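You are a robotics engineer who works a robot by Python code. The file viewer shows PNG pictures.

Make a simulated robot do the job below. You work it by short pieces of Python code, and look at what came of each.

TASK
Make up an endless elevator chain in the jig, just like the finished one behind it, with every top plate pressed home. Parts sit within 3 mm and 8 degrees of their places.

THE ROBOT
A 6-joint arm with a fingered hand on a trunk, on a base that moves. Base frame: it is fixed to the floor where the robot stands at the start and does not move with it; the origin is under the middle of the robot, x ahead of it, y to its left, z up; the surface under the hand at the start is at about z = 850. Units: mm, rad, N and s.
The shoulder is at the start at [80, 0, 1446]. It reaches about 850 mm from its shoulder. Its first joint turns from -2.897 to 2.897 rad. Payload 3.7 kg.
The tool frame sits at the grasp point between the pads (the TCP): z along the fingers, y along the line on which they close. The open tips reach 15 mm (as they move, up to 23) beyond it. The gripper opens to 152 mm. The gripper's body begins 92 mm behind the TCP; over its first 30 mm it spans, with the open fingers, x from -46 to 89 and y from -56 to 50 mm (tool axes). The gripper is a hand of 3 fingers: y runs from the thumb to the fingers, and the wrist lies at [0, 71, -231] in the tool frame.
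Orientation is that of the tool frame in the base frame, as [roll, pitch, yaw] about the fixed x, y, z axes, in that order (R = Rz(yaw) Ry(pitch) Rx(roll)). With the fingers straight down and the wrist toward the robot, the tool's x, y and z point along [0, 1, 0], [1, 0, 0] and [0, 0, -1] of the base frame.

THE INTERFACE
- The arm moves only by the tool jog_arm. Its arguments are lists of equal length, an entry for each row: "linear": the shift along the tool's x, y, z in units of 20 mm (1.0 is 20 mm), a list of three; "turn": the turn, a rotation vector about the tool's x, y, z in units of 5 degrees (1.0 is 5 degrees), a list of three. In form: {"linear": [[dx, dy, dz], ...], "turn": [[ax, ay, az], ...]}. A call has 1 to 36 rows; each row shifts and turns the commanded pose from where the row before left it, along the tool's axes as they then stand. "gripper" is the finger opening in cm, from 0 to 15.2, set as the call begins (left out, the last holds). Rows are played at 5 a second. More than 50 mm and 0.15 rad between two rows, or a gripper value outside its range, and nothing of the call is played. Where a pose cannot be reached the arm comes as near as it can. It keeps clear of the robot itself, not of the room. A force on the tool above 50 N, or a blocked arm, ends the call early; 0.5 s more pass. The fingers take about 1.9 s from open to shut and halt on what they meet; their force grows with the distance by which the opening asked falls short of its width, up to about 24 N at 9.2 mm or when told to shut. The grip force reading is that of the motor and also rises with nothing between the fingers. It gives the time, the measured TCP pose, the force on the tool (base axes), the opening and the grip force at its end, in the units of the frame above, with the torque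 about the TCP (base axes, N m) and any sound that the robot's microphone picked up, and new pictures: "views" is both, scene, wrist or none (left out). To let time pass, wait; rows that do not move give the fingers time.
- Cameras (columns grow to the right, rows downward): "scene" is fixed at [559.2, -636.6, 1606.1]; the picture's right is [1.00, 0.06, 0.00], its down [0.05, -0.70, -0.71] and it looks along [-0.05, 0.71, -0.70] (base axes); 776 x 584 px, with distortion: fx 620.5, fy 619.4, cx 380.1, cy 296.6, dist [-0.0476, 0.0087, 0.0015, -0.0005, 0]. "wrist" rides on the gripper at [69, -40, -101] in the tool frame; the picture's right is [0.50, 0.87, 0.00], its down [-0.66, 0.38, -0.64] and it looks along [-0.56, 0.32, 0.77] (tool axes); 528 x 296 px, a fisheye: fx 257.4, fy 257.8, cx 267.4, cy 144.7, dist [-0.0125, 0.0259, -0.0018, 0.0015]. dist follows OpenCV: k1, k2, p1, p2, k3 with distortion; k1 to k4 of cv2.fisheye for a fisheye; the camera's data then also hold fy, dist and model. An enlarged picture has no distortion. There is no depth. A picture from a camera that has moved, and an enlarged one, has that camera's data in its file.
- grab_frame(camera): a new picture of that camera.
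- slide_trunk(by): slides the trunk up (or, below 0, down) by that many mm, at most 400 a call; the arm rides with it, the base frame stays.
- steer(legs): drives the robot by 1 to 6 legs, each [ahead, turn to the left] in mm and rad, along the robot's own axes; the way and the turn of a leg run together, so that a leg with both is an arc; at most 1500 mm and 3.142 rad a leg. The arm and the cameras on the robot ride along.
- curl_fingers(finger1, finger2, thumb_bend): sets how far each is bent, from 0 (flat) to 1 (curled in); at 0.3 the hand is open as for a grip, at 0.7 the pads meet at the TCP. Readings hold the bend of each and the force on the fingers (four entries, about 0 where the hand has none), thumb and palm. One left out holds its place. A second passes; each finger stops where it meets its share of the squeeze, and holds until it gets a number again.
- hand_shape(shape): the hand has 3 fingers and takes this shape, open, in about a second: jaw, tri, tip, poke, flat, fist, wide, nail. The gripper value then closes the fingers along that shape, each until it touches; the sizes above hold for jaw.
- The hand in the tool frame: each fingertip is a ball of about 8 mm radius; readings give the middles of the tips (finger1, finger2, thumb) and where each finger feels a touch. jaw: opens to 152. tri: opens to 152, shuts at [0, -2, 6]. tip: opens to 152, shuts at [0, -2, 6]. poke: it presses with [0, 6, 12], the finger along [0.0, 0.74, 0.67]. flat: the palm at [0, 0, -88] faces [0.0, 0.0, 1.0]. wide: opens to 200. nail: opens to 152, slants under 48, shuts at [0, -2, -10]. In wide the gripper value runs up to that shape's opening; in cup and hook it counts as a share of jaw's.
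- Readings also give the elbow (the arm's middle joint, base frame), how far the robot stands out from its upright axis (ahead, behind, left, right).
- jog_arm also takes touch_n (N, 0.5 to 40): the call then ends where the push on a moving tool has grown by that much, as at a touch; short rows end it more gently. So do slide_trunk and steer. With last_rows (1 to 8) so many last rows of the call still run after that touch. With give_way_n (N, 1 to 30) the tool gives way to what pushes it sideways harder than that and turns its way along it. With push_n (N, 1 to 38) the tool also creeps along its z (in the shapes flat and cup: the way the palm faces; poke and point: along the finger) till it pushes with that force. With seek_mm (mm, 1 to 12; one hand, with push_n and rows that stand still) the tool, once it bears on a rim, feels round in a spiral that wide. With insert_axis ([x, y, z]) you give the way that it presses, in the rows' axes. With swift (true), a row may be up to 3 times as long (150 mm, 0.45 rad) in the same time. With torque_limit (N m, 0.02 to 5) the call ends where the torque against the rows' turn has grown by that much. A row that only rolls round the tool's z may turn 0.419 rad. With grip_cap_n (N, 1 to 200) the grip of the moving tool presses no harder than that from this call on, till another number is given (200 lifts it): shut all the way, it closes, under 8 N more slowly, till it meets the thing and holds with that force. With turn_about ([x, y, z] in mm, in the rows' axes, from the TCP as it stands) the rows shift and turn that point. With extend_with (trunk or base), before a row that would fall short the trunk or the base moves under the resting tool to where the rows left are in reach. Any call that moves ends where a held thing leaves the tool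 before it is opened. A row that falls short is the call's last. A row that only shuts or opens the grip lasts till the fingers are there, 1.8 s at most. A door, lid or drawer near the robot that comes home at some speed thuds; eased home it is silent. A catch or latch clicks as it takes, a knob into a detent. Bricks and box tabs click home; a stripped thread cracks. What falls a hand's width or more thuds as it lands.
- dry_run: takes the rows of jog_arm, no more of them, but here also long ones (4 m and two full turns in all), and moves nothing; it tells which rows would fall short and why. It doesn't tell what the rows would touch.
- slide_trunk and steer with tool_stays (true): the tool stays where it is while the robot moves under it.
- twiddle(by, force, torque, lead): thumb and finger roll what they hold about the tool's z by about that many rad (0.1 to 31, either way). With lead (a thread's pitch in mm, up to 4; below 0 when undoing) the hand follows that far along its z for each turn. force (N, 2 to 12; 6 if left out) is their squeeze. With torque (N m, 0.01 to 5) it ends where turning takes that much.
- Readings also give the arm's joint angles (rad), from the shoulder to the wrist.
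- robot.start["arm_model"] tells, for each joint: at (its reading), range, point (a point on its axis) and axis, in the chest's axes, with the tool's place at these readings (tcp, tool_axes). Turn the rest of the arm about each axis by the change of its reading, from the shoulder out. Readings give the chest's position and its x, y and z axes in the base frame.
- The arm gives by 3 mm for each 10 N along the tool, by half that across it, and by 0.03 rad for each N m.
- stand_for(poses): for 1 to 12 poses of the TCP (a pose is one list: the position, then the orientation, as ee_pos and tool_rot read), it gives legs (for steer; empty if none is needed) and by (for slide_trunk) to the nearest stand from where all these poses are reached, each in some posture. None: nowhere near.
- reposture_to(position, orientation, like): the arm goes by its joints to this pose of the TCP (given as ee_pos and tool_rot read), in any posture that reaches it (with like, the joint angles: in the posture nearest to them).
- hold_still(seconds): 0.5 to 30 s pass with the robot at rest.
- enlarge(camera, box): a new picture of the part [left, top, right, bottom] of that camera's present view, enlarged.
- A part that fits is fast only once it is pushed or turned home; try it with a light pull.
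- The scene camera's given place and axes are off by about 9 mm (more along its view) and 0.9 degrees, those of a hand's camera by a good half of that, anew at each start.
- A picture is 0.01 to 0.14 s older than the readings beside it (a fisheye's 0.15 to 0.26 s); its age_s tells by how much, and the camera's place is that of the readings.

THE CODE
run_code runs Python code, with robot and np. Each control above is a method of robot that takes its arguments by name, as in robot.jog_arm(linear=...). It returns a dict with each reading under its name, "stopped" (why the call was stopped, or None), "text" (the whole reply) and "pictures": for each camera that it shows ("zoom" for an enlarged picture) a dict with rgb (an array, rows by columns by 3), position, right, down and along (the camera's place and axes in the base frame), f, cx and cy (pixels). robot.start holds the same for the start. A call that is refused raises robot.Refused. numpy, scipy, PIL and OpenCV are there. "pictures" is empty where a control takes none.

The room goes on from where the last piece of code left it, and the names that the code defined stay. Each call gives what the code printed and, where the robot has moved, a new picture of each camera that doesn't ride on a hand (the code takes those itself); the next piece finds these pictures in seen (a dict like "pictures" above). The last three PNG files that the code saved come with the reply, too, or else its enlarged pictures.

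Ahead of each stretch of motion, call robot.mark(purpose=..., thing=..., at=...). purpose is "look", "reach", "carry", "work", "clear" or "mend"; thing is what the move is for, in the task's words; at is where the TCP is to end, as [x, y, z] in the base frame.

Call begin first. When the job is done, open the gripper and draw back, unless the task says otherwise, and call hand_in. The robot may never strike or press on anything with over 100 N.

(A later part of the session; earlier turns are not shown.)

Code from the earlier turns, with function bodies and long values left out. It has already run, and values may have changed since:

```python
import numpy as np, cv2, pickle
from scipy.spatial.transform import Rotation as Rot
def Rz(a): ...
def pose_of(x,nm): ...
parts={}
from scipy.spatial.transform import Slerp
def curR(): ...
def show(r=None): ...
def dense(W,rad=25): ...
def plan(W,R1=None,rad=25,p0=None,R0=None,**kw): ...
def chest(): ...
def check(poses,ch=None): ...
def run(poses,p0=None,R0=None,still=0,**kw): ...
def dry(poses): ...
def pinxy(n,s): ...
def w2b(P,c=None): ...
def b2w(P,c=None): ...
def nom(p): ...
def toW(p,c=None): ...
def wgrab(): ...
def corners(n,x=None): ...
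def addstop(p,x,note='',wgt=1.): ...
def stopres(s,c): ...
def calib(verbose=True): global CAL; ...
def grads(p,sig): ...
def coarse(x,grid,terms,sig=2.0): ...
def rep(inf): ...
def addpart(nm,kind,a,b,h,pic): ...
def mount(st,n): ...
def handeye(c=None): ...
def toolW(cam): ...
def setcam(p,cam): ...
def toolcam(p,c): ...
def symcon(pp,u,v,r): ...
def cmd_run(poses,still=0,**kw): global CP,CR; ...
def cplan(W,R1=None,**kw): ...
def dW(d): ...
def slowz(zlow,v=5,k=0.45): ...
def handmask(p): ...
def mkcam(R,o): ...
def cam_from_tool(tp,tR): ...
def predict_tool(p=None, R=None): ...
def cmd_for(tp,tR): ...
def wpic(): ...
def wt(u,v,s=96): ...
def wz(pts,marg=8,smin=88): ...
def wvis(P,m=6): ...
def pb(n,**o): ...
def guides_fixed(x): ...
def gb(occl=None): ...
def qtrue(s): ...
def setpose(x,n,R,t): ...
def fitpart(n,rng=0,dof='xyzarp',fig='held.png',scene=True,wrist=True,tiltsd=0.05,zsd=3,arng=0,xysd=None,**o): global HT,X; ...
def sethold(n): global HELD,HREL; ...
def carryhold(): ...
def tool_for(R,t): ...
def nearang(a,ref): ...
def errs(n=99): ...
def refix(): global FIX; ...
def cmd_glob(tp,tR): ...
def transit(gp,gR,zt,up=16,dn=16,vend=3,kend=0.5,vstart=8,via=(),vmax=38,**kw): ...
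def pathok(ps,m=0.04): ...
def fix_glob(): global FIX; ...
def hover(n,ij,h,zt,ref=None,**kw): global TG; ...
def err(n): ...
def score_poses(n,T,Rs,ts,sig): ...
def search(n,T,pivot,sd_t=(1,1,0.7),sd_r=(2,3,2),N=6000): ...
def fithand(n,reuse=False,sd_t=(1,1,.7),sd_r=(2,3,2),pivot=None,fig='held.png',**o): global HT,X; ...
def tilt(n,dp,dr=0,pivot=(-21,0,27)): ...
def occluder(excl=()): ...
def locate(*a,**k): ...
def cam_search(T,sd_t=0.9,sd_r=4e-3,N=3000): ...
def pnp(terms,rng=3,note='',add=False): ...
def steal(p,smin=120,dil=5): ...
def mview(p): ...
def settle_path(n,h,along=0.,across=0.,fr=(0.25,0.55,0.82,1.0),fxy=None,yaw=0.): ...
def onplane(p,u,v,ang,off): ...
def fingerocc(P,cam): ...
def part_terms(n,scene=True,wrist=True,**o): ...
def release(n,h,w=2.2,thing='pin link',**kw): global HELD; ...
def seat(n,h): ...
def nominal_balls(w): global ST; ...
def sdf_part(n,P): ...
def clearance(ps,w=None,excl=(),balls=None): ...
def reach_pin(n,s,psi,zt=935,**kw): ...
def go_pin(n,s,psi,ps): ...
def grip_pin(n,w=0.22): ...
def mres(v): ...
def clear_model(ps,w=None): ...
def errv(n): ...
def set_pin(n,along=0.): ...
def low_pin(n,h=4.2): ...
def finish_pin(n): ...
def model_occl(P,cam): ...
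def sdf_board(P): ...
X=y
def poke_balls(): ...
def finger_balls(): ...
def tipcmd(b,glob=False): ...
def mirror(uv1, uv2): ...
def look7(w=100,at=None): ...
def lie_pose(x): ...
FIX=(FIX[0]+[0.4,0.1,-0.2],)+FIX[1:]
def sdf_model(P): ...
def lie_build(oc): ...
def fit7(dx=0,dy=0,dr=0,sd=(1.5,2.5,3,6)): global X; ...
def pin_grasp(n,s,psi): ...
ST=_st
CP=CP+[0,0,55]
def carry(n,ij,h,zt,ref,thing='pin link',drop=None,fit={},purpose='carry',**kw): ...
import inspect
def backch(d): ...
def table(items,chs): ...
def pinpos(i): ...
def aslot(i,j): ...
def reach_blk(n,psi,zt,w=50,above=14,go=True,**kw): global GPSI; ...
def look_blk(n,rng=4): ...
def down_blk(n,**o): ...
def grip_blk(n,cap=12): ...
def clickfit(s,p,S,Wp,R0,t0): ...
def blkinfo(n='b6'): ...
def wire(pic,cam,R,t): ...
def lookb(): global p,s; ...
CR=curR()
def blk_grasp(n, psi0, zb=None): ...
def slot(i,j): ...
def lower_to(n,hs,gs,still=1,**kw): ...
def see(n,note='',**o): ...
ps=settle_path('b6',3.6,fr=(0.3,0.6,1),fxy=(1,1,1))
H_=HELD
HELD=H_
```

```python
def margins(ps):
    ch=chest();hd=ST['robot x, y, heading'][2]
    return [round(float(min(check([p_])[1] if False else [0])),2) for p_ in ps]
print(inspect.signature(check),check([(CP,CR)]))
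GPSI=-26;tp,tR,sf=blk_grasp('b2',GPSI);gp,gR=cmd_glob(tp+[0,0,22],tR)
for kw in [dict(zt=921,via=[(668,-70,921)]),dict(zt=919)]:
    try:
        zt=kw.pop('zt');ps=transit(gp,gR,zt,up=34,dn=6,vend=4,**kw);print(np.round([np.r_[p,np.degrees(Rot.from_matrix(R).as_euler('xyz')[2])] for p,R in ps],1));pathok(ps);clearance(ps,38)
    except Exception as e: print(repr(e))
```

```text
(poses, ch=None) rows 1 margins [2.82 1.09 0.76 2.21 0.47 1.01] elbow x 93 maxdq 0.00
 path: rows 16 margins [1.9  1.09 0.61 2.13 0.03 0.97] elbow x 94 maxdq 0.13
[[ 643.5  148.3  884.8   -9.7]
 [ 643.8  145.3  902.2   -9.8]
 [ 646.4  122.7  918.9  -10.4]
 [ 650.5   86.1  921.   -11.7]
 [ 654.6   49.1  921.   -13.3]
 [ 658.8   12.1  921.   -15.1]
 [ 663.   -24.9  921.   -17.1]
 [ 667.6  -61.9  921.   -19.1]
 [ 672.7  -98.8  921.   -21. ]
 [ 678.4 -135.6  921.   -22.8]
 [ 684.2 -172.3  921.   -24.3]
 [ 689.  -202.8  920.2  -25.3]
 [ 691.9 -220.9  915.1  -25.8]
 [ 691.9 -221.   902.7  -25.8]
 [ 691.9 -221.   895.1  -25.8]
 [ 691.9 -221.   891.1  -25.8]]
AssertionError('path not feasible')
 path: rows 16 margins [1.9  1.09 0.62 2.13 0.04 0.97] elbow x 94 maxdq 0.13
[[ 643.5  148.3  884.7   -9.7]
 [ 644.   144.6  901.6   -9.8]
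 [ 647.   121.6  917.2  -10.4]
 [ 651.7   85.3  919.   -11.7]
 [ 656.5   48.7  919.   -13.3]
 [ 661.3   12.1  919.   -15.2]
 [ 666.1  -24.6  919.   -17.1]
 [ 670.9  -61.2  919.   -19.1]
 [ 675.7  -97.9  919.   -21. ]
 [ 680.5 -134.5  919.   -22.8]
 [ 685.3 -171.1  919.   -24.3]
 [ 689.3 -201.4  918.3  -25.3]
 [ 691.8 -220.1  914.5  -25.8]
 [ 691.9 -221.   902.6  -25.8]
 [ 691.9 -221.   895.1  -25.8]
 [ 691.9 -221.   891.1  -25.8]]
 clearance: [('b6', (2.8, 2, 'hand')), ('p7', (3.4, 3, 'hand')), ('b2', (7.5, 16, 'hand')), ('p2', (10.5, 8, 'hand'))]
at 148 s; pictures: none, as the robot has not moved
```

```python
ps=transit(gp,gR,903,up=34,dn=6,vend=4,via=[(645,140,922),(674,-85,921)]);print(np.round([np.r_[p,np.degrees(Rot.from_matrix(R).as_euler('xyz')[2])] for p,R in ps],1));pathok(ps);clearance(ps,38);clear_model(ps,38)
```

```text
path: rows 15 margins [1.9  1.09 0.61 2.13 0.05 0.96] elbow x 94 maxdq 0.14
[[ 643.5  148.2  885.    -9.7]
 [ 643.8  146.6  903.5   -9.8]
 [ 646.9  125.1  919.7  -10.3]
 [ 651.8   87.6  921.7  -11.6]
 [ 656.6   49.9  921.6  -13.3]
 [ 661.5   12.2  921.4  -15.2]
 [ 666.3  -25.5  921.3  -17.2]
 [ 671.2  -63.2  920.3  -19.2]
 [ 676.1 -100.8  917.9  -21.2]
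 [ 681.  -138.2  913.9  -22.9]
 [ 685.8 -174.8  909.1  -24.4]
 [ 689.4 -201.9  904.8  -25.3]
 [ 691.3 -216.8  900.7  -25.7]
 [ 691.9 -221.   895.2  -25.8]
 [ 691.9 -221.   891.1  -25.8]]
 clearance: [('b6', (3.5, 2, 'hand')), ('p7', (6.6, 3, 'hand')), ('b2', (7.5, 15, 'hand')), ('p2', (12.2, 8, 'hand'))]
 model clearance 41 at row 0
at 148 s; pictures: none, as the robot has not moved
```

```python
def returning(ps,i0,i1):
    sl=Slerp([0,1],Rot.from_matrix([CR,ps[-1][1]]));out=[]
    for i,(p_,R_) in enumerate(ps):
        f=np.clip((i+1-i0)/(i1-i0),0,1);f=f*f*(3-2*f);out.append((p_,sl(f).as_matrix()))
    return out
def go_blk(n,ps,w,above,purpose='reach'):
    pathok(ps);cl=clearance(ps,w);cm=clear_model(ps,w);assert cl[0][1][0]>1.5 and cm>4
    robot.mark(purpose=purpose,thing='block link',at=(ps[-1][0]-[0,0,above]).tolist())
    r=cmd_run(ps,still=3,gripper=w/10);assert not r['stopped']
    fix_glob();look_blk(n)
ps=returning(ps,2,9)
go_blk('b2',ps,40,22)
```

```text
clearance: [('b6', (4.4, 2, 'hand')), ('p7', (7.2, 1, 'hand')), ('b2', (8.2, 15, 'hand')), ('p2', (11.6, 8, 'hand'))]
 model clearance 41 at row 0
t152.1 pos [692.3, -223.7, 889.5] rot [179.79   0.06 -25.67] F [0.7, -0.4, 0.8] M [0.01, -0.01, -0.02] w 39.7 gf 0.0 ff [0.0, 0.1, 0.0, 0.0, 0.1, 0.0] stop None
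   reading-cmd [ 0.43 -2.7  -1.59]
  fit n 577 inl 0.90 med 0.31 [0.2, 0.56, 0.6, 0.63, 0.19, 0.22]
  tool in W [ 698.44 -227.25  888.41] [179.86  -0.09 -26.37] vs predicted [-1.71 -0.54 -0.53] [-2.86 -0.35  4.64]
  fit n 139 inl 0.98 med 0.15 [0.15, 0.17]
  b2 moved [0.07 0.   0.04] dyaw 0.06 | pos [ 688.65 -209.46  847.78] yaw -56.57 roll -0.04 pitch -0.03 sd [0.02 0.02 0.01 0.03 0.04 0.03]
  to go [  1.8    0.56 -21.47] [ 0.16  0.02 -0.2 ]
at 152 s; pictures: scene, held.png
```

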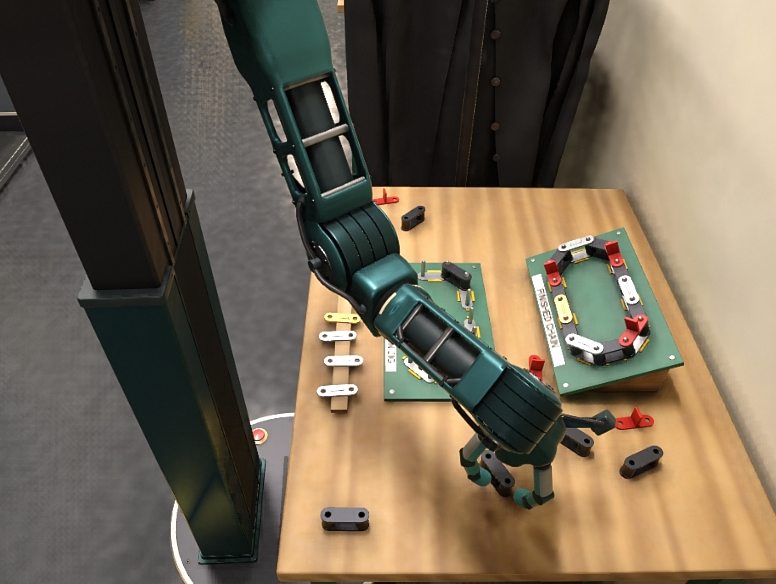

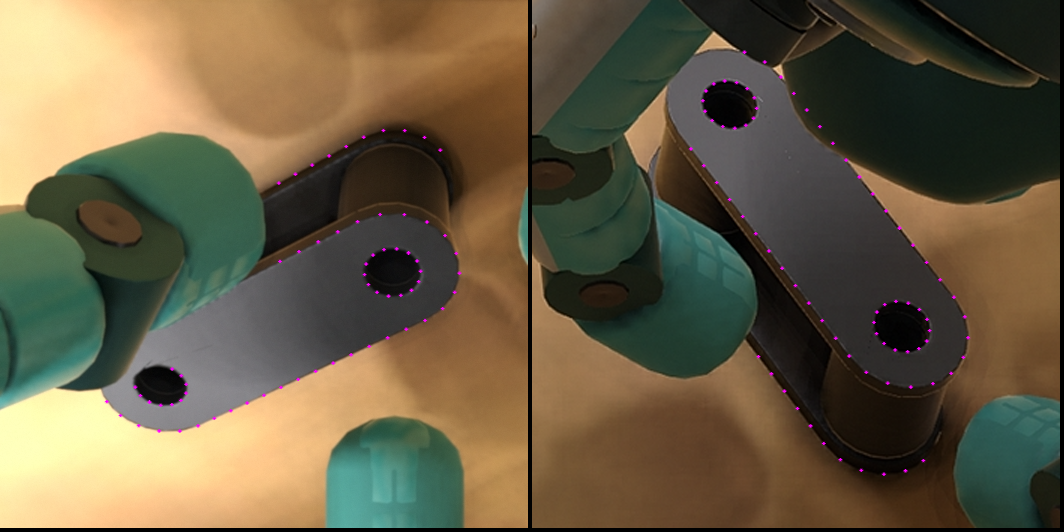

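```python
def take_blk(n,cap=10):
    tp,tR,sf=blk_grasp(n,GPSI);p0=FIX[0]
    ps=[cmd_for(p0+(tp-p0)*[g,g,f],tR) for f,g in((0.22,0.7),(0.58,1),(0.87,1),(1,1))]
    r=cmd_run(ps,still=1);assert not r['stopped']
    r=cmd_run([],still=2,gripper=0.9,grip_cap_n=cap);print('  tips',r['fingertips'],r.get('touch'))
    e=np.sign(np.array([np.cos(X[n+'a']),np.sin(X[n+'a'])])@(tp[:2]-[X[n+'x'],X[n+'y']]))
    locate(n+' gripped',excl=[n]);fithand(n,pivot=(21*e,0,13),sd_t=(1,1,.6),sd_r=(1.5,1.5,2));sethold(n)
take_blk('b2')
```

```text
t153.2 pos [694.9, -222.3, 869.7] rot [179.91   0.06 -25.67] F [-1.3, -0.9, -0.7] M [0.0, 0.01, -0.03] w 39.7 gf 0.1 ff [0.0, 0.1, 0.0, 0.0, 0.1, 0.1] stop None
   reading-cmd [ 1.28 -1.89 -0.14]
t154.5 pos [694.8, -222.3, 869.7] rot [179.79   0.06 -25.67] F [-0.4, -0.5, 0.6] M [-0.01, 0.01, -0.03] w 14.9 gf 7.0 ff [6.0, 5.9, 0.0, 0.0, 5.2, 0.0] stop None
   reading-cmd [ 1.18 -1.89 -0.14]
  tips [[14.3, 8.2, 6.2], [-12.9, 8.3, 5.9], [0.2, -14.5, 6.3]] [[8.3, 5.8, 6.4], [-7.5, 5.3, 6.5], [0.8, -7.9, 5.3]]
  fit n 412 inl 0.87 med 0.38 [0.18, 0.54, 0.57]
  tool in W [ 700.18 -225.81  866.68] [179.83  -0.08 -26.5 ] vs predicted [-0.06  0.88 -0.26] [-3.25  0.05  1.24]
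  fit n 112 inl 0.84 med 0.34 [0.22, 0.35, 0.6]
  b2 moved [-0.09  0.07  0.49] dyaw -0.27 | pos [ 688.56 -209.39  848.28] yaw -56.85 roll 0.31 pitch -0.48 sd [0.06 0.06 0.04 0.08 0.15 0.09]
  in tool: centre [-17.75  -9.57  18.35] axis 30.3 up [-0.01  0.   -1.  ]
at 155 s; pictures: scene, held.png
```

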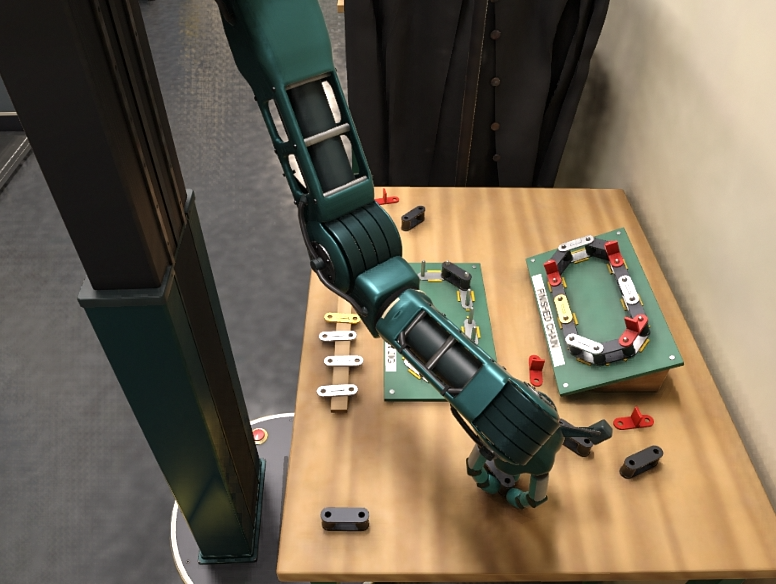

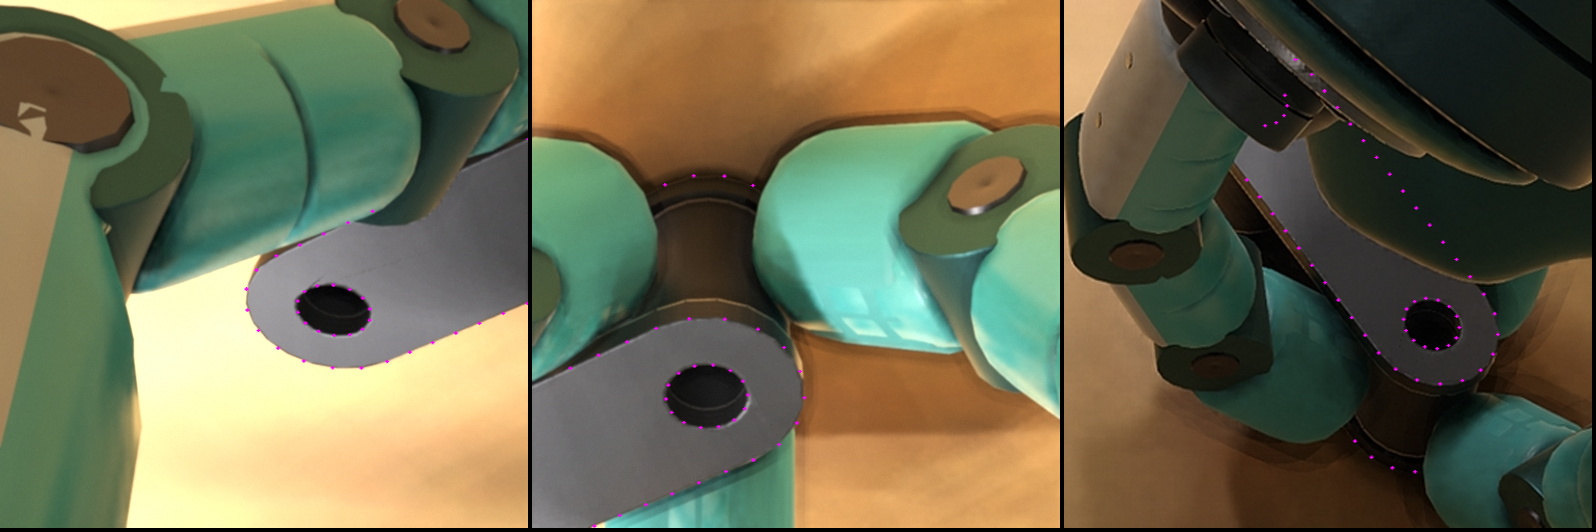

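```python
def carry2(n,ij,h,zt,ref,thing='block link',drop=41,turn=None,go=True,fit={},**kw):
    global TG
    kw={**dict(up=14,dn=6,vend=3,kend=0.45),**kw}
    c,a=slot(*ij);a=nearang(a,np.radians(ref));TG=(c,a)
    gp,gR=cmd_glob(*tool_for(Rz(a),np.r_[c,X['jz']+h]));print(' goal',gp,np.degrees(Rot.from_matrix(gR).as_euler('xyz')))
    ps=transit(gp,gR,zt,**kw)
    if turn: ps=returning(ps,*turn);print(' ',check(ps))
    pathok(ps);cl=clearance(ps[1:]);cm=clear_model(ps)
    if not go: return ps
    assert (not cl or cl[0][1][0]>1.5) and cm>4,'clearance'
    robot.mark(purpose='carry',thing=thing,at=(ps[-1][0]-[0,0,drop]).tolist())
    r=cmd_run(ps,still=4);print('  tips',r['fingertips']);assert not r['stopped'],r['stopped']
    fix_glob();locate('hover '+n);fithand(n,**{**dict(sd_r=(2,2,1.5),sd_t=(1,1,1.2)),**fit});sethold(n);err(n)
carry2('b2',(9,10),43.5,928,-86,turn=(1,10),drop=25)
```

```text
goal [650.53  67.2  919.77] [179.79   0.53 -54.8 ]
 path: rows 14 margins [1.9  0.94 0.45 2.12 0.06 0.47] elbow x 43 maxdq 0.18
  rows 14 margins [1.9  0.94 0.44 2.13 0.1  0.47] elbow x 43 maxdq 0.18
 clearance: [('p6', (9.0, 13, 'load')), ('p7', (9.0, 13, 'load')), ('p2', (13.9, 7, 'load')), ('b6', (27.2, 13, 'load'))]
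 model clearance 76 at row 13
t158.2 pos [650.7, 67.4, 918.9] rot [179.68   0.23 -54.6 ] F [-0.8, -0.5, -1.2] M [-0.06, 0.03, 0.03] w 15.4 gf 9.9 ff [9.0, 8.9, 0.0, 0.0, 7.4, 0.1] stop None
   reading-cmd [ 0.17  0.2  -0.87]
  tips [[13.3, 7.6, 4.5], [-12.8, 6.9, 5.7], [0.2, -14.1, 4.2]]
  fit n 1081 inl 0.90 med 0.38 [0.45, 0.49, 0.39, 0.36, 0.32, None, 0.28, 0.43, 0.51, 1.07, 0.31, 0.76, 0.48, 0.23, None, 0.2, 0.48, 0.54, 0.29, 0.32, 0.41, None, 0.26, None, 0.44]
  tool in W [660.9   65.   917.05] [179.7    0.21 -55.61] vs predicted [-1.88 -0.04 -0.68] [-5.03 -1.3   1.1 ]
  fit n 106 inl 0.84 med 0.38 [0.37, 0.54, 0.34]
  b2 moved [ 0.25 -0.57 -0.82] dyaw -0.70 | pos [658.9   84.49 897.9 ] yaw -86.65 roll -0.11 pitch -3.46 sd [0.09 0.08 0.05 0.09 0.2  0.12]
  in tool: centre [-17.14  -9.46  19.17] axis 31.1 up [-0.05 -0.03 -1.  ]
  err along 0.59 across -1.67 yaw -0.64 height 41.90 roll -0.11 pitch -3.46
at 158 s; pictures: scene, held.png
```

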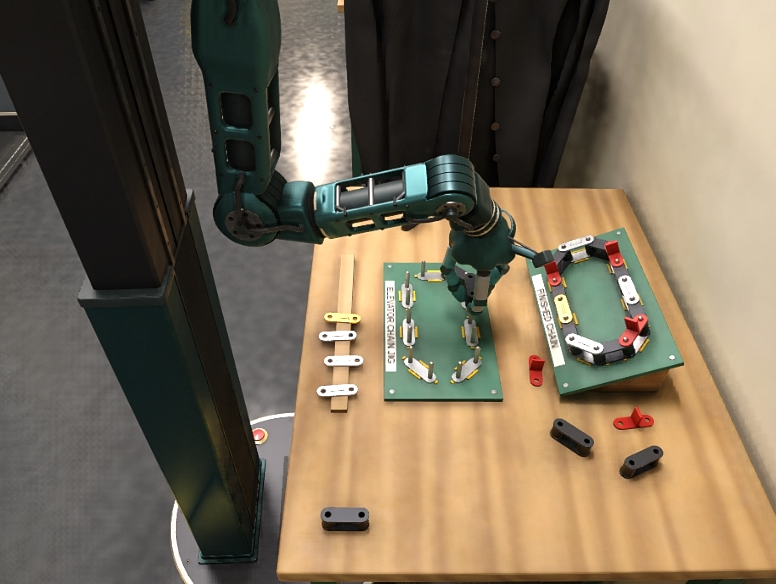

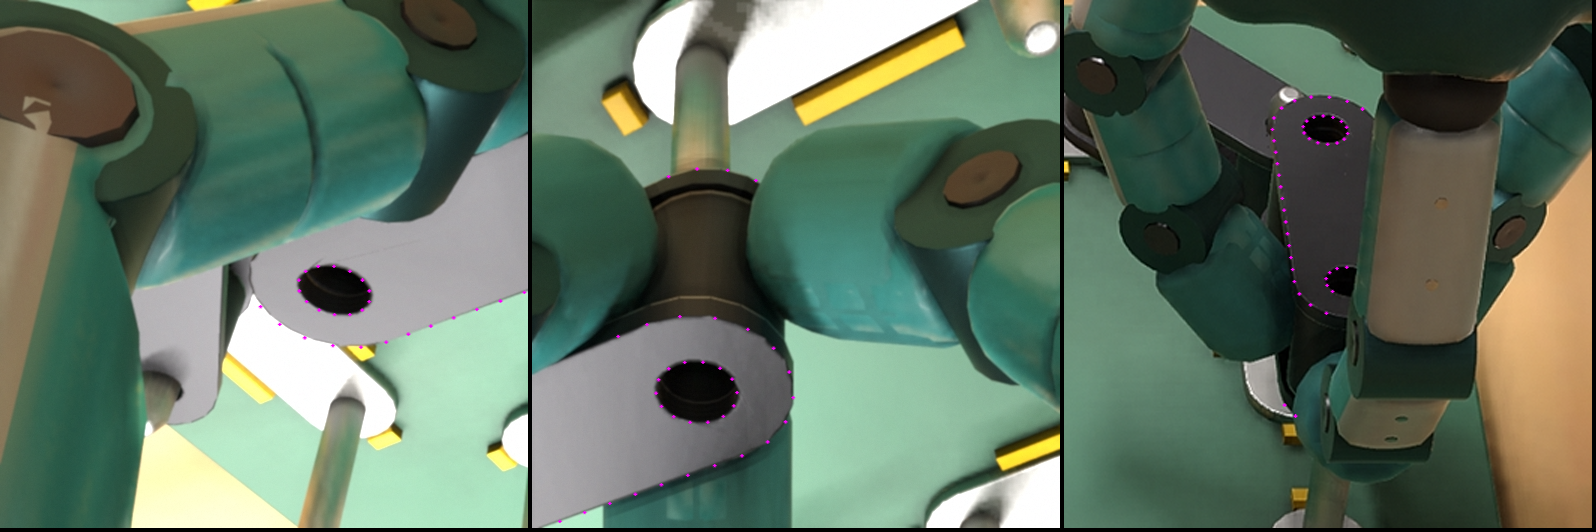

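```python
def minh(n,w):
    global HELD
    for hh in(3.8,8,12,16,20,24):
        ps=settle_path(n,hh,fr=(1,),fxy=(1,));Cc,rr=nominal_balls(w);tp,tR=predict_tool(*ps[-1]);Pw=tp+Cc@tR.T
        print(hh,[(m,round(float((sdf_part(m,Pw)-rr).min()),1)) for m in parts if m!=n and (sdf_part(m,Pw)-rr).min()<12])
r=lower_to('b2',[41.5,40.5,39,36.5,33.5,30],[0.6,1,1,1,1,1],touch_n=6);see('b2')
minh('b2',15.5);minh('b2',34)
```

```text
t159.9 pos [653.0, 66.0, 905.5] rot [-178.48    3.21  -54.32] F [-0.4, -0.4, -0.8] M [-0.04, 0.01, 0.01] w 15.4 gf 10.4 ff [9.0, 9.1, 0.1, 0.0, 7.5, 0.0] stop None
   reading-cmd [ 0.6  -0.85 -1.28]
  fit n 969 inl 0.89 med 0.34 [0.29, 0.53, 0.22, 0.27, 0.37, 0.34, 0.53, 0.32, None, 0.39, 0.28, 0.29, 0.16, 0.12, 0.59, 0.5, 0.35, 0.54, 0.42, 0.98, 0.12]
  tool in W [663.22  64.55 904.26] [-178.41    3.16  -55.03] vs predicted [ 0.44 -0.05  0.33] [ 0.77  0.4  -2.1 ]
  fit n 111 inl 0.78 med 0.56 [0.39, 0.6, 0.77]
  b2 moved [-0.35  0.1  -0.22] dyaw 0.17 | pos [660.65  85.25 886.12] yaw -85.97 roll -0.36 pitch 0.35 sd [0.15 0.1  0.08 0.14 0.32 0.16]
  in tool: centre [-17.41  -9.22  19.4 ] axis 30.9 up [-0.05 -0.03 -1.  ]
  err along -0.06 across 0.13 yaw 0.05 height 30.12 roll -0.36 pitch 0.35
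3.8 [('p6', -9.1)]
8 [('p6', -7.8)]
12 [('p6', -7.3)]
16 [('p6', -6.0)]
20 [('p6', -3.8)]
24 [('p6', -0.6)]
3.8 [('p6', -13.5)]
8 [('p6', -13.5)]
12 [('p6', -12.1)]
16 [('p6', -9.5)]
20 [('p6', -5.7)]
24 [('p6', -2.5)]
at 160 s; pictures: scene, held.png
```

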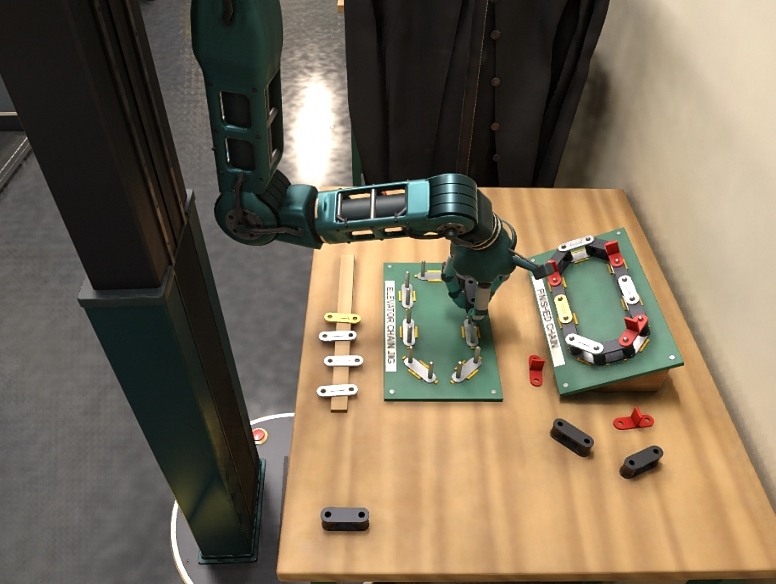

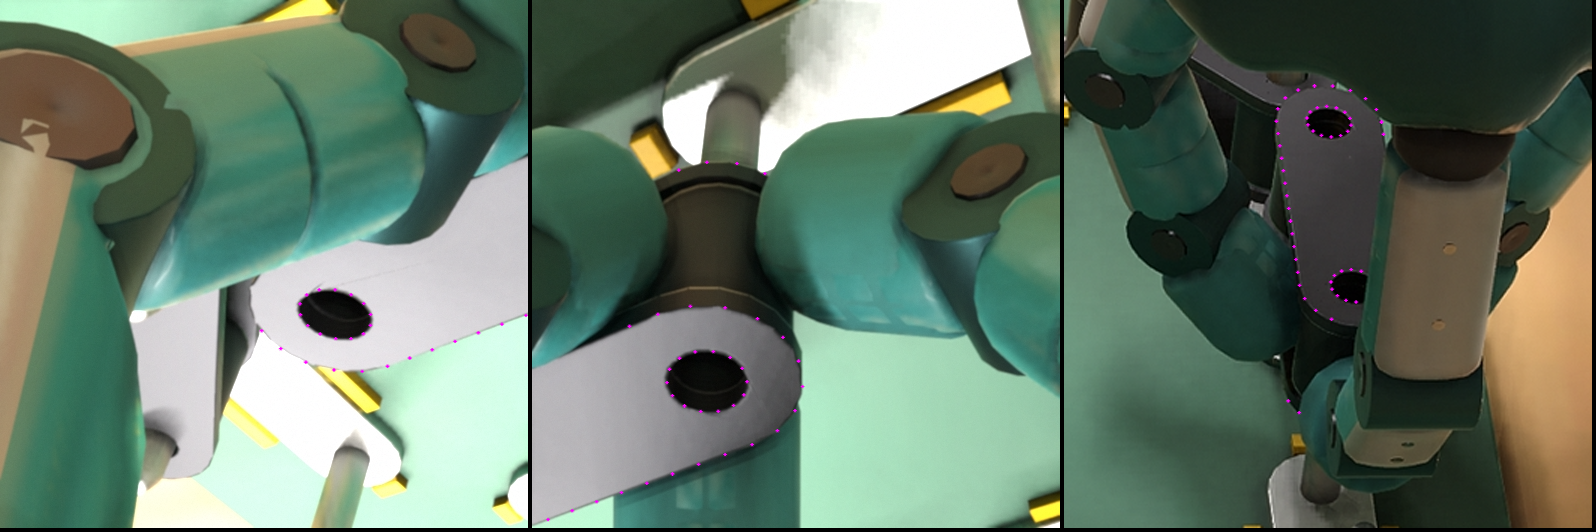

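```python
r=lower_to('b2',[28,26.5],[1,1],still=0)
robot.mark(purpose='clear',thing='block link',at=CP.tolist())
r=cmd_run([],still=3,gripper=3.4);print(r['text'].split('\n')[-1],r.get('sound'))
HELD=None;c,a=TG;setpose(X,'b2',Rz(a),np.r_[c,X['jz']+3])
locate('open b2',excl=['b2']);fithand('b2',pivot=(0,0,0),sd_t=(.7,.7,2),sd_r=(1,1,1.2));err('b2')
```

```text
t160.8 pos [653.8, 67.0, 902.6] rot [-178.48    3.21  -54.32] F [-0.3, -0.2, -1.0] M [-0.03, 0.02, -0.01] w 15.5 gf 10.1 ff [8.6, 8.7, 0.0, 0.0, 7.4, 0.0] stop None
   reading-cmd [ 1.67  0.12 -0.74]
t162.3 pos [653.8, 67.1, 903.0] rot [-178.48    3.32  -54.32] F [-0.8, 0.8, -0.1] M [0.04, 0.0, 0.01] w 34.5 gf 0.1 ff [0.1, 0.0, 0.1, 0.0, 0.0, 0.1] stop None
   reading-cmd [ 1.67  0.22 -0.34]
chest axes: [[0.991, 0.1341, 0.0], [-0.1341, 0.991, 0.0], [0.0, 0.0, 1.0]] None
  fit n 976 inl 0.84 med 0.33 [0.22, 0.96, 0.11, 0.77, 0.52, 1.66, 0.58, 0.14, 0.31, 0.47, 0.28, 0.32, 1.15, 0.2, 0.56, 0.72, 0.26, 0.31, 1.23, 1.04]
  tool in W [663.26  65.46 900.51] [-178.35    3.17  -55.06] vs predicted [ 0.3   0.87 -0.27] [6.42 5.92 0.24]
  fit n 68 inl 0.91 med 0.30 [0.29, 0.34]
  b2 moved [0.24 0.54 0.19] dyaw 0.51 | pos [660.76  85.73 859.19] yaw -85.50 roll 0.52 pitch 0.00 sd [0.06 0.1  0.07 0.11 0.14 0.15]
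  err along -0.52 across 0.27 yaw 0.51 height 3.19 roll 0.52 pitch 0.00
at 162 s; pictures: scene, held.png
```

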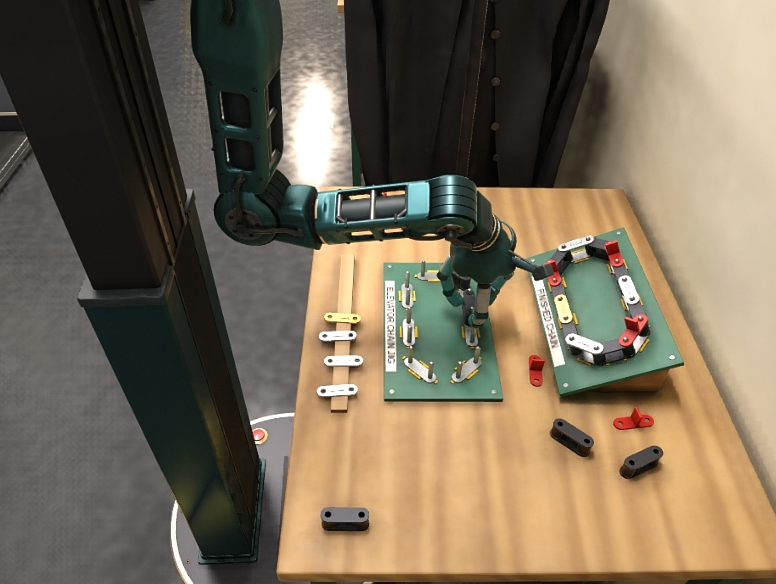

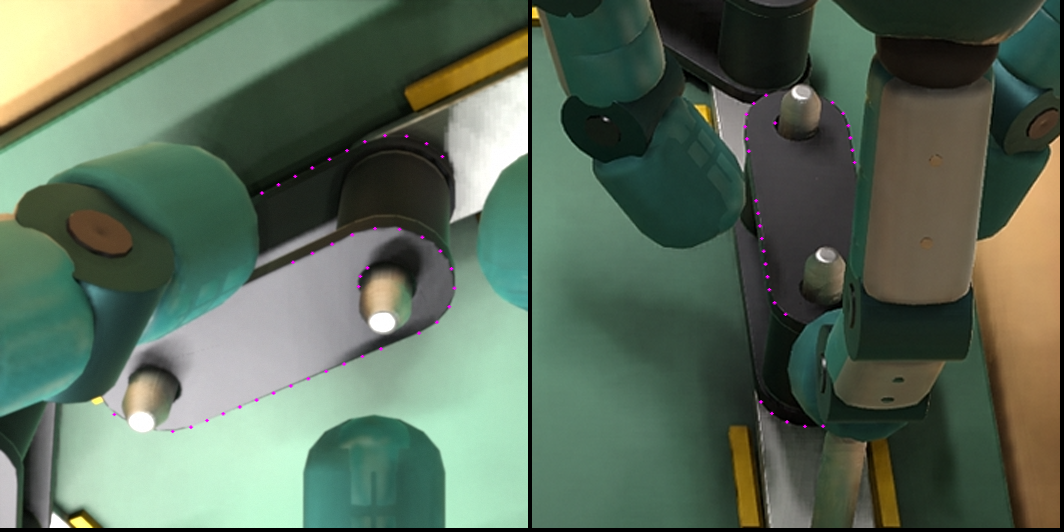

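```python
seat('b2',2.95)
def plan_blk(n,psi,zt,w=40,above=22,turn=None,**kw):
    global GPSI
    GPSI=psi;tp,tR,sf=blk_grasp(n,psi);gp,gR=cmd_glob(tp+[0,0,above],tR);print(' end finger',sf,'goal',gp)
    ps=transit(gp,gR,zt,**{**dict(up=14,dn=6,vend=4),**kw})
    if turn: ps=returning(ps,*turn);print(' ',check(ps))
    print(np.round([np.r_[p,np.degrees(Rot.from_matrix(R).as_euler('xyz')[2])] for p,R in ps],1));clearance(ps,w);clear_model(ps,w);return ps
ps=plan_blk('b3',-7,921,turn=(2,11))
```

```text
end finger finger1 goal [ 803.02 -152.73  891.05]
 path: rows 13 margins [2.19 0.94 0.51 2.13 0.15 0.55] elbow x 44 maxdq 0.21
  rows 13 margins [2.18 0.94 0.51 2.13 0.18 0.55] elbow x 44 maxdq 0.21
[[ 652.5   66.4  909.8  -54.1]
 [ 661.    53.9  918.6  -54.1]
 [ 678.    29.2  921.   -52.5]
 [ 698.6   -0.8  921.   -48.2]
 [ 717.   -27.5  921.   -41.9]
 [ 734.6  -53.1  921.   -34.4]
 [ 752.6  -79.4  921.   -26.6]
 [ 772.8 -108.7  921.   -19.1]
 [ 791.3 -135.7  920.4  -12.8]
 [ 802.8 -152.4  916.1   -8.5]
 [ 803.  -152.7  903.1   -6.9]
 [ 803.  -152.7  895.2   -6.9]
 [ 803.  -152.7  891.1   -6.9]]
 clearance: [('p6', (-0.7, 1, 'hand')), ('b3', (8.2, 13, 'hand')), ('b2', (9.4, 1, 'hand')), ('b4', (14.8, 13, 'hand'))]
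 model clearance 28 at row 5
at 162 s; pictures: none, as the robot has not moved
```

```python
def go_blk(n,ps,w=None,above=22,purpose='reach',mincl=1.5):
    pathok(ps);cl=clearance(ps,w);cm=clear_model(ps,w);assert cl[0][1][0]>mincl and cm>4
    robot.mark(purpose=purpose,thing='block link',at=(ps[-1][0]-[0,0,above]).tolist())
    r=cmd_run(ps,still=3,**({} if w is None else dict(gripper=w/10)));assert not r['stopped']
    fix_glob();look_blk(n)
go_blk('b3',ps,None,mincl=-1)
```

```text
clearance: [('p6', (1.7, 1, 'hand')), ('b3', (6.5, 13, 'hand')), ('b2', (8.5, 1, 'hand')), ('b4', (16.1, 13, 'hand'))]
 model clearance 30 at row 5
t165.6 pos [804.0, -153.4, 889.6] rot [179.85   0.06  -6.88] F [0.5, 0.6, -0.4] M [0.01, 0.0, -0.05] w 34.5 gf 0.0 ff [0.0, 0.0, 0.1, 0.1, 0.1, 0.1] stop None
   reading-cmd [ 0.98 -0.67 -1.45]
  fit n 709 inl 0.88 med 0.28 [0.44, 0.16, 0.27, 0.2, 0.35, 0.16, 0.21, None, 0.69, 0.31, 0.31]
  tool in W [ 812.02 -158.44  887.53] [179.8   -0.07  -7.58] vs predicted [-1.44  1.01 -1.41] [-3.64 -0.79  2.56]
  fit n 108 inl 1.00 med 0.13 [0.11, 0.19]
  b3 moved [ 0.03 -0.02 -0.03] dyaw -0.04 | pos [ 796.96 -146.9   847.72] yaw -37.76 roll 0.08 pitch -0.04 sd [0.02 0.02 0.01 0.03 0.04 0.04]
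  to go [  1.46  -1.04 -20.59] [ 0.21  0.04 -0.19]
at 166 s; pictures: scene, held.png
```

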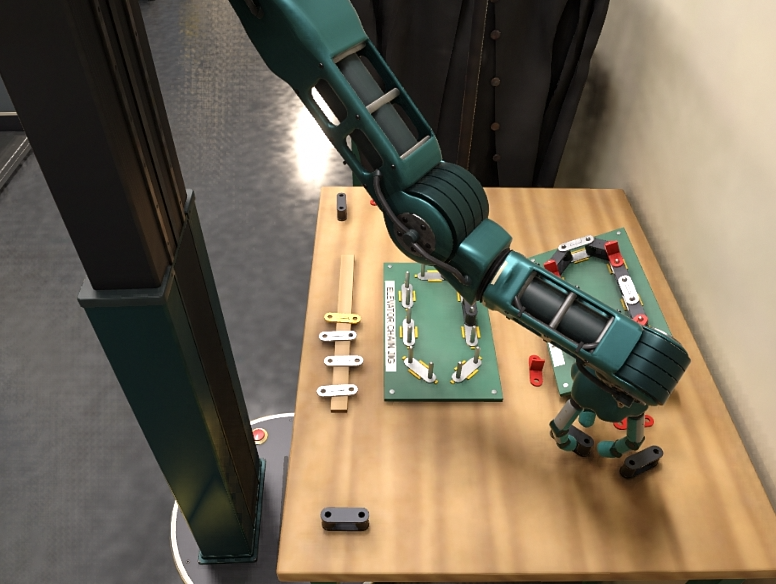

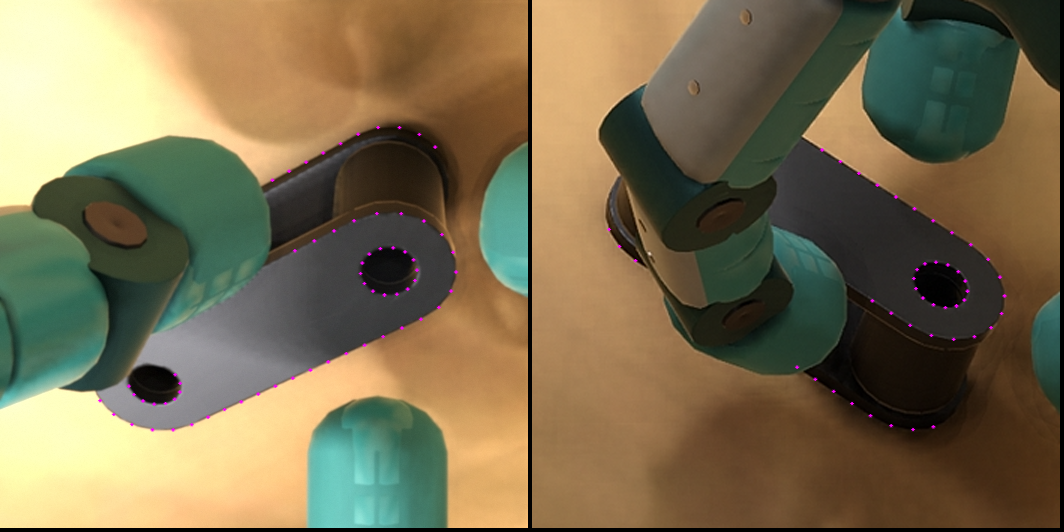

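```python
def take_blk(n,cap=11,w=None):
    tp,tR,sf=blk_grasp(n,GPSI);p0=FIX[0]
    ps=[cmd_for(p0+(tp-p0)*[g,g,f],tR) for f,g in((0.18,0.8),(0.55,1),(0.86,1),(1,1))]
    cl=clearance(ps,w);assert all(c[1][0]>1 for c in cl if c[0]!=n);pathok(ps)
    r=cmd_run(ps,still=1,**({} if w is None else dict(gripper=w/10)));assert not r['stopped']
    r=cmd_run([],still=3,gripper=0.9,grip_cap_n=cap);print('  tips',r['fingertips'],r.get('touch'))
    e=np.sign(np.array([np.cos(X[n+'a']),np.sin(X[n+'a'])])@(tp[:2]-[X[n+'x'],X[n+'y']]))
    locate(n+' gripped',excl=[n]);fithand(n,pivot=(21*e,0,13),sd_t=(1,1,.6),sd_r=(1.5,1.5,2));sethold(n)
take_blk('b3')
```

```text
clearance: [('b4', (1.5, 4, 'hand')), ('b3', (2.4, 3, 'hand')), ('r2', (42.7, 4, 'hand')), ('r1', (85.6, 4, 'hand'))]
t166.8 pos [806.3, -153.4, 869.5] rot [-179.62    0.11   -6.82] F [-0.5, -1.1, 0.7] M [0.0, -0.01, -0.02] w 34.5 gf 0.0 ff [0.0, 0.0, 0.0, 0.1, 0.0, 0.1] stop None
   reading-cmd [ 1.83  0.34 -1.17]
t168.1 pos [806.3, -153.4, 869.3] rot [-179.62    0.11   -6.82] F [-0.4, -0.6, -0.8] M [0.0, -0.03, -0.01] w 18.4 gf 11.2 ff [9.4, 8.4, 0.1, 0.1, 8.5, 0.0] stop None
   reading-cmd [ 1.83  0.34 -1.37]
  tips [[12.4, 7.1, 5.8], [-12.3, 7.0, 4.7], [-0.5, -16.5, 4.6]] [[7.9, 4.3, 5.0], [-6.9, 3.7, 5.1], [0.9, -10.2, 4.8]]
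  fit n 564 inl 0.88 med 0.31 [0.32, 0.14, 0.29, 0.42, 0.74, 0.34, 0.18, 0.38]
  tool in W [ 814.3  -158.52  867.04] [-179.7     0.07   -7.65] vs predicted [0.82 0.96 0.1 ] [5.43 0.5  1.96]
  fit n 117 inl 0.96 med 0.28 [0.3, 0.27, 0.25]
  b3 moved [0.56 1.12 0.11] dyaw 2.95 | pos [ 797.52 -145.78  847.82] yaw -34.81 roll 0.06 pitch -0.10 sd [0.04 0.05 0.02 0.06 0.13 0.06]
  in tool: centre [-18.31 -10.29  19.3 ] axis 27.2 up [-0.   -0.01 -1.  ]
at 168 s; pictures: scene, held.png
```

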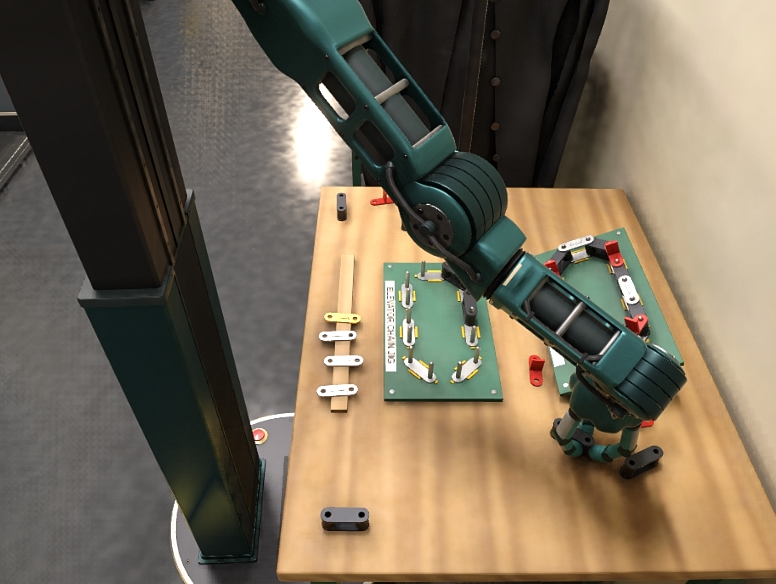

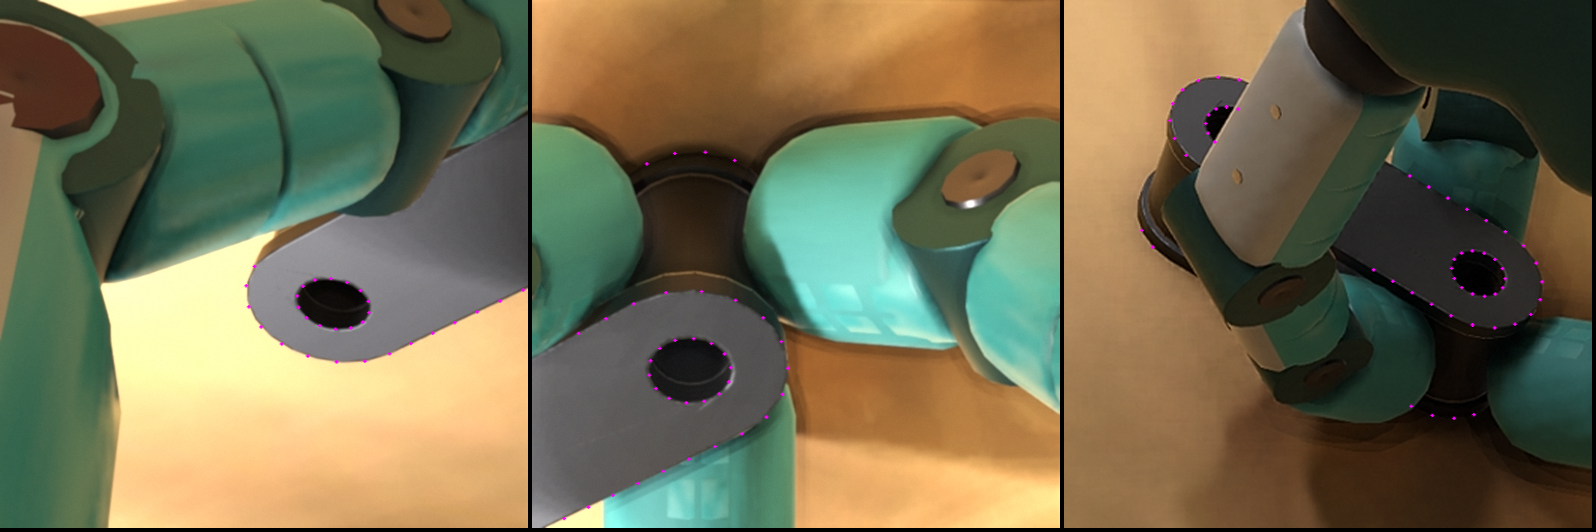

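```python
def predroop(n,d=2.):
    R,t=pose_of(X,n);e=np.sign(R[:,0]@(FIX[0]-t));tilt(n,-d*e,pivot=(21*e,0,13));sethold(n)
predroop('b3')
carry2('b3',(7,8),43.5,929,-86,turn=(1,10),up=24)
```

```text
in tool: centre [-17.89 -10.07  20.02] axis 27.2 up [-0.03 -0.02 -1.  ]
 goal [656.26 -16.1  920.65] [-178.8     2.01  -57.37]
 path: rows 13 margins [2.19 1.   0.51 2.13 0.13 0.74] elbow x 66 maxdq 0.27
  rows 13 margins [2.18 1.   0.51 2.13 0.17 0.73] elbow x 66 maxdq 0.27
 clearance: [('p2', (9.1, 12, 'load')), ('p6', (9.1, 12, 'load')), ('b4', (10.3, 1, 'hand')), ('b2', (27.2, 12, 'load'))]
 model clearance 35 at row 0
t171.6 pos [657.3, -16.8, 919.9] rot [-179.22    2.18  -57.24] F [0.6, -0.3, -1.5] M [-0.02, -0.01, -0.02] w 18.4 gf 10.9 ff [9.6, 7.8, 0.0, 0.1, 9.3, 0.0] stop None
   reading-cmd [ 1.04 -0.7  -0.75]
  tips [[12.1, 7.2, 5.4], [-12.3, 7.0, 4.7], [-0.5, -16.5, 4.6]]
  fit n 639 inl 0.85 med 0.43 [0.1, 0.54, 0.76, None, 0.55, None, None, 0.29, 0.5, 0.46, 0.05, 0.26, 0.22, 0.59, 0.65, 0.19, 0.43, 0.55]
  tool in W [665.25 -18.7  917.18] [-179.16    1.98  -58.09] vs predicted [-2.03  0.49 -1.49] [-3.14  5.71  2.64]
  fit n 103 inl 0.90 med 0.24 [0.21, 0.49, 0.17]
  b3 moved [ 0.36 -0.34 -0.88] dyaw 0.39 | pos [664.6    2.2  897.07] yaw -84.86 roll 0.20 pitch -1.38 sd [0.05 0.03 0.03 0.05 0.11 0.06]
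  in tool: centre [-17.38 -10.18  20.88] axis 26.8 up [-0.06 -0.02 -1.  ]
  err along -0.24 across -1.82 yaw 0.54 height 41.07 roll 0.20 pitch -1.38
at 172 s; pictures: scene, held.png
```

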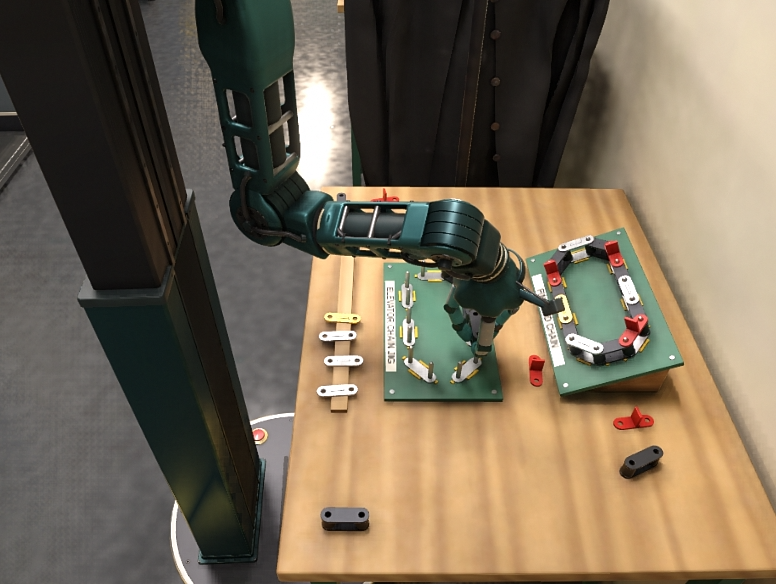

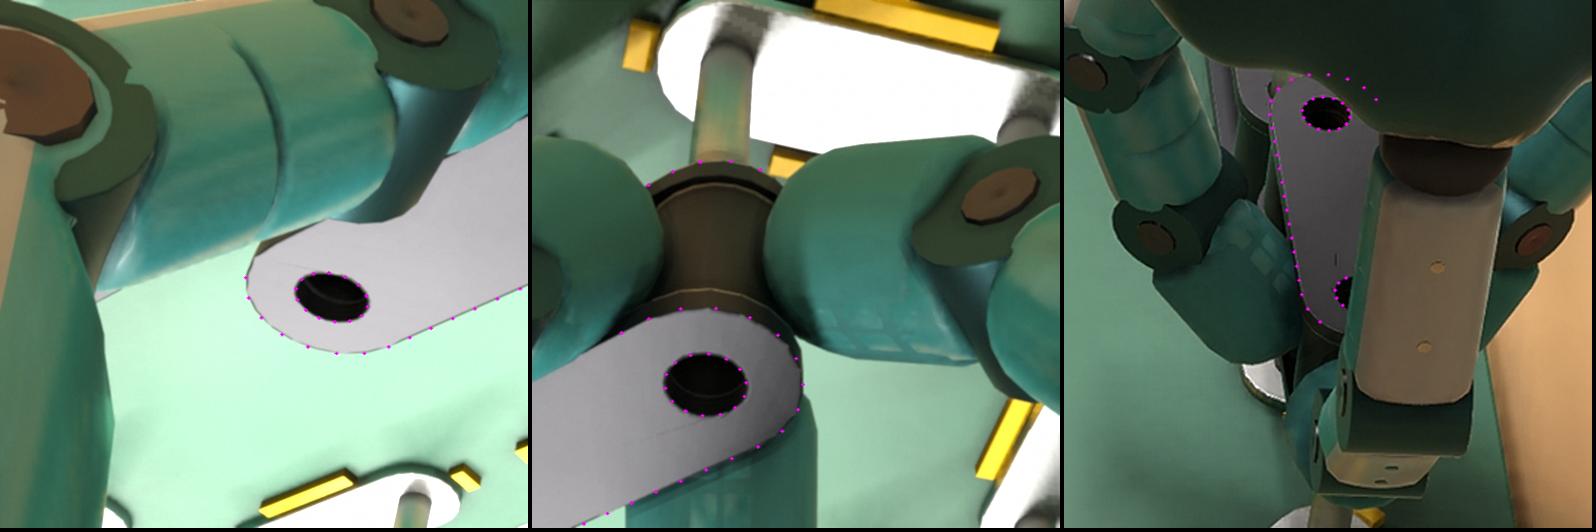

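```python
r=lower_to('b3',[41,40.3,39,36.5,33.5,30],[0.6,1,1,1,1,1],touch_n=6);see('b3')
minh('b3',18);minh('b3',34)
```

```text
t173.5 pos [658.9, -15.0, 907.7] rot [-178.59    3.21  -57.81] F [-0.8, -1.2, -1.5] M [-0.05, 0.03, 0.0] w 17.9 gf 11.2 ff [10.4, 7.8, 0.0, 0.0, 9.2, 0.0] stop None
   reading-cmd [ 0.91  1.63 -1.5 ]
  fit n 744 inl 0.84 med 0.34 [0.08, 0.76, 0.2, 0.83, 0.48, 0.15, 0.28, 0.25, 0.68, None, 0.83, 0.17, 0.08, 0.45, 1.4, 0.2, 0.96, 0.66, 0.5, 0.22, 1.16, 0.37]
  tool in W [667.48 -17.91 905.49] [-178.64    3.13  -58.62] vs predicted [ 0.48  1.35 -0.12] [-1.84 -2.74 -0.21]
  fit n 97 inl 0.90 med 0.33 [0.25, 0.49, 0.28]
  b3 moved [-0.24 -0.28 -0.29] dyaw 0.60 | pos [666.74   3.14 885.54] yaw -84.82 roll -0.08 pitch -1.24 sd [0.07 0.05 0.05 0.07 0.15 0.08]
  in tool: centre [-17.25  -9.83  21.16] axis 26.2 up [-0.07 -0.03 -1.  ]
  err along -1.01 across 0.39 yaw 0.59 height 29.54 roll -0.08 pitch -1.24
3.8 [('p2', 2.5)]
8 [('p2', 2.5)]
12 [('p2', 2.5)]
16 [('p2', 2.5)]
20 [('p2', 2.6)]
24 [('p2', 3.7)]
3.8 [('p2', 4.9)]
8 [('p2', 8.7)]
12 [('p2', 10.2)]
16 [('p2', 10.2)]
20 [('p2', 10.4)]
24 [('p2', 11.1)]
at 174 s; pictures: scene, held.png
```

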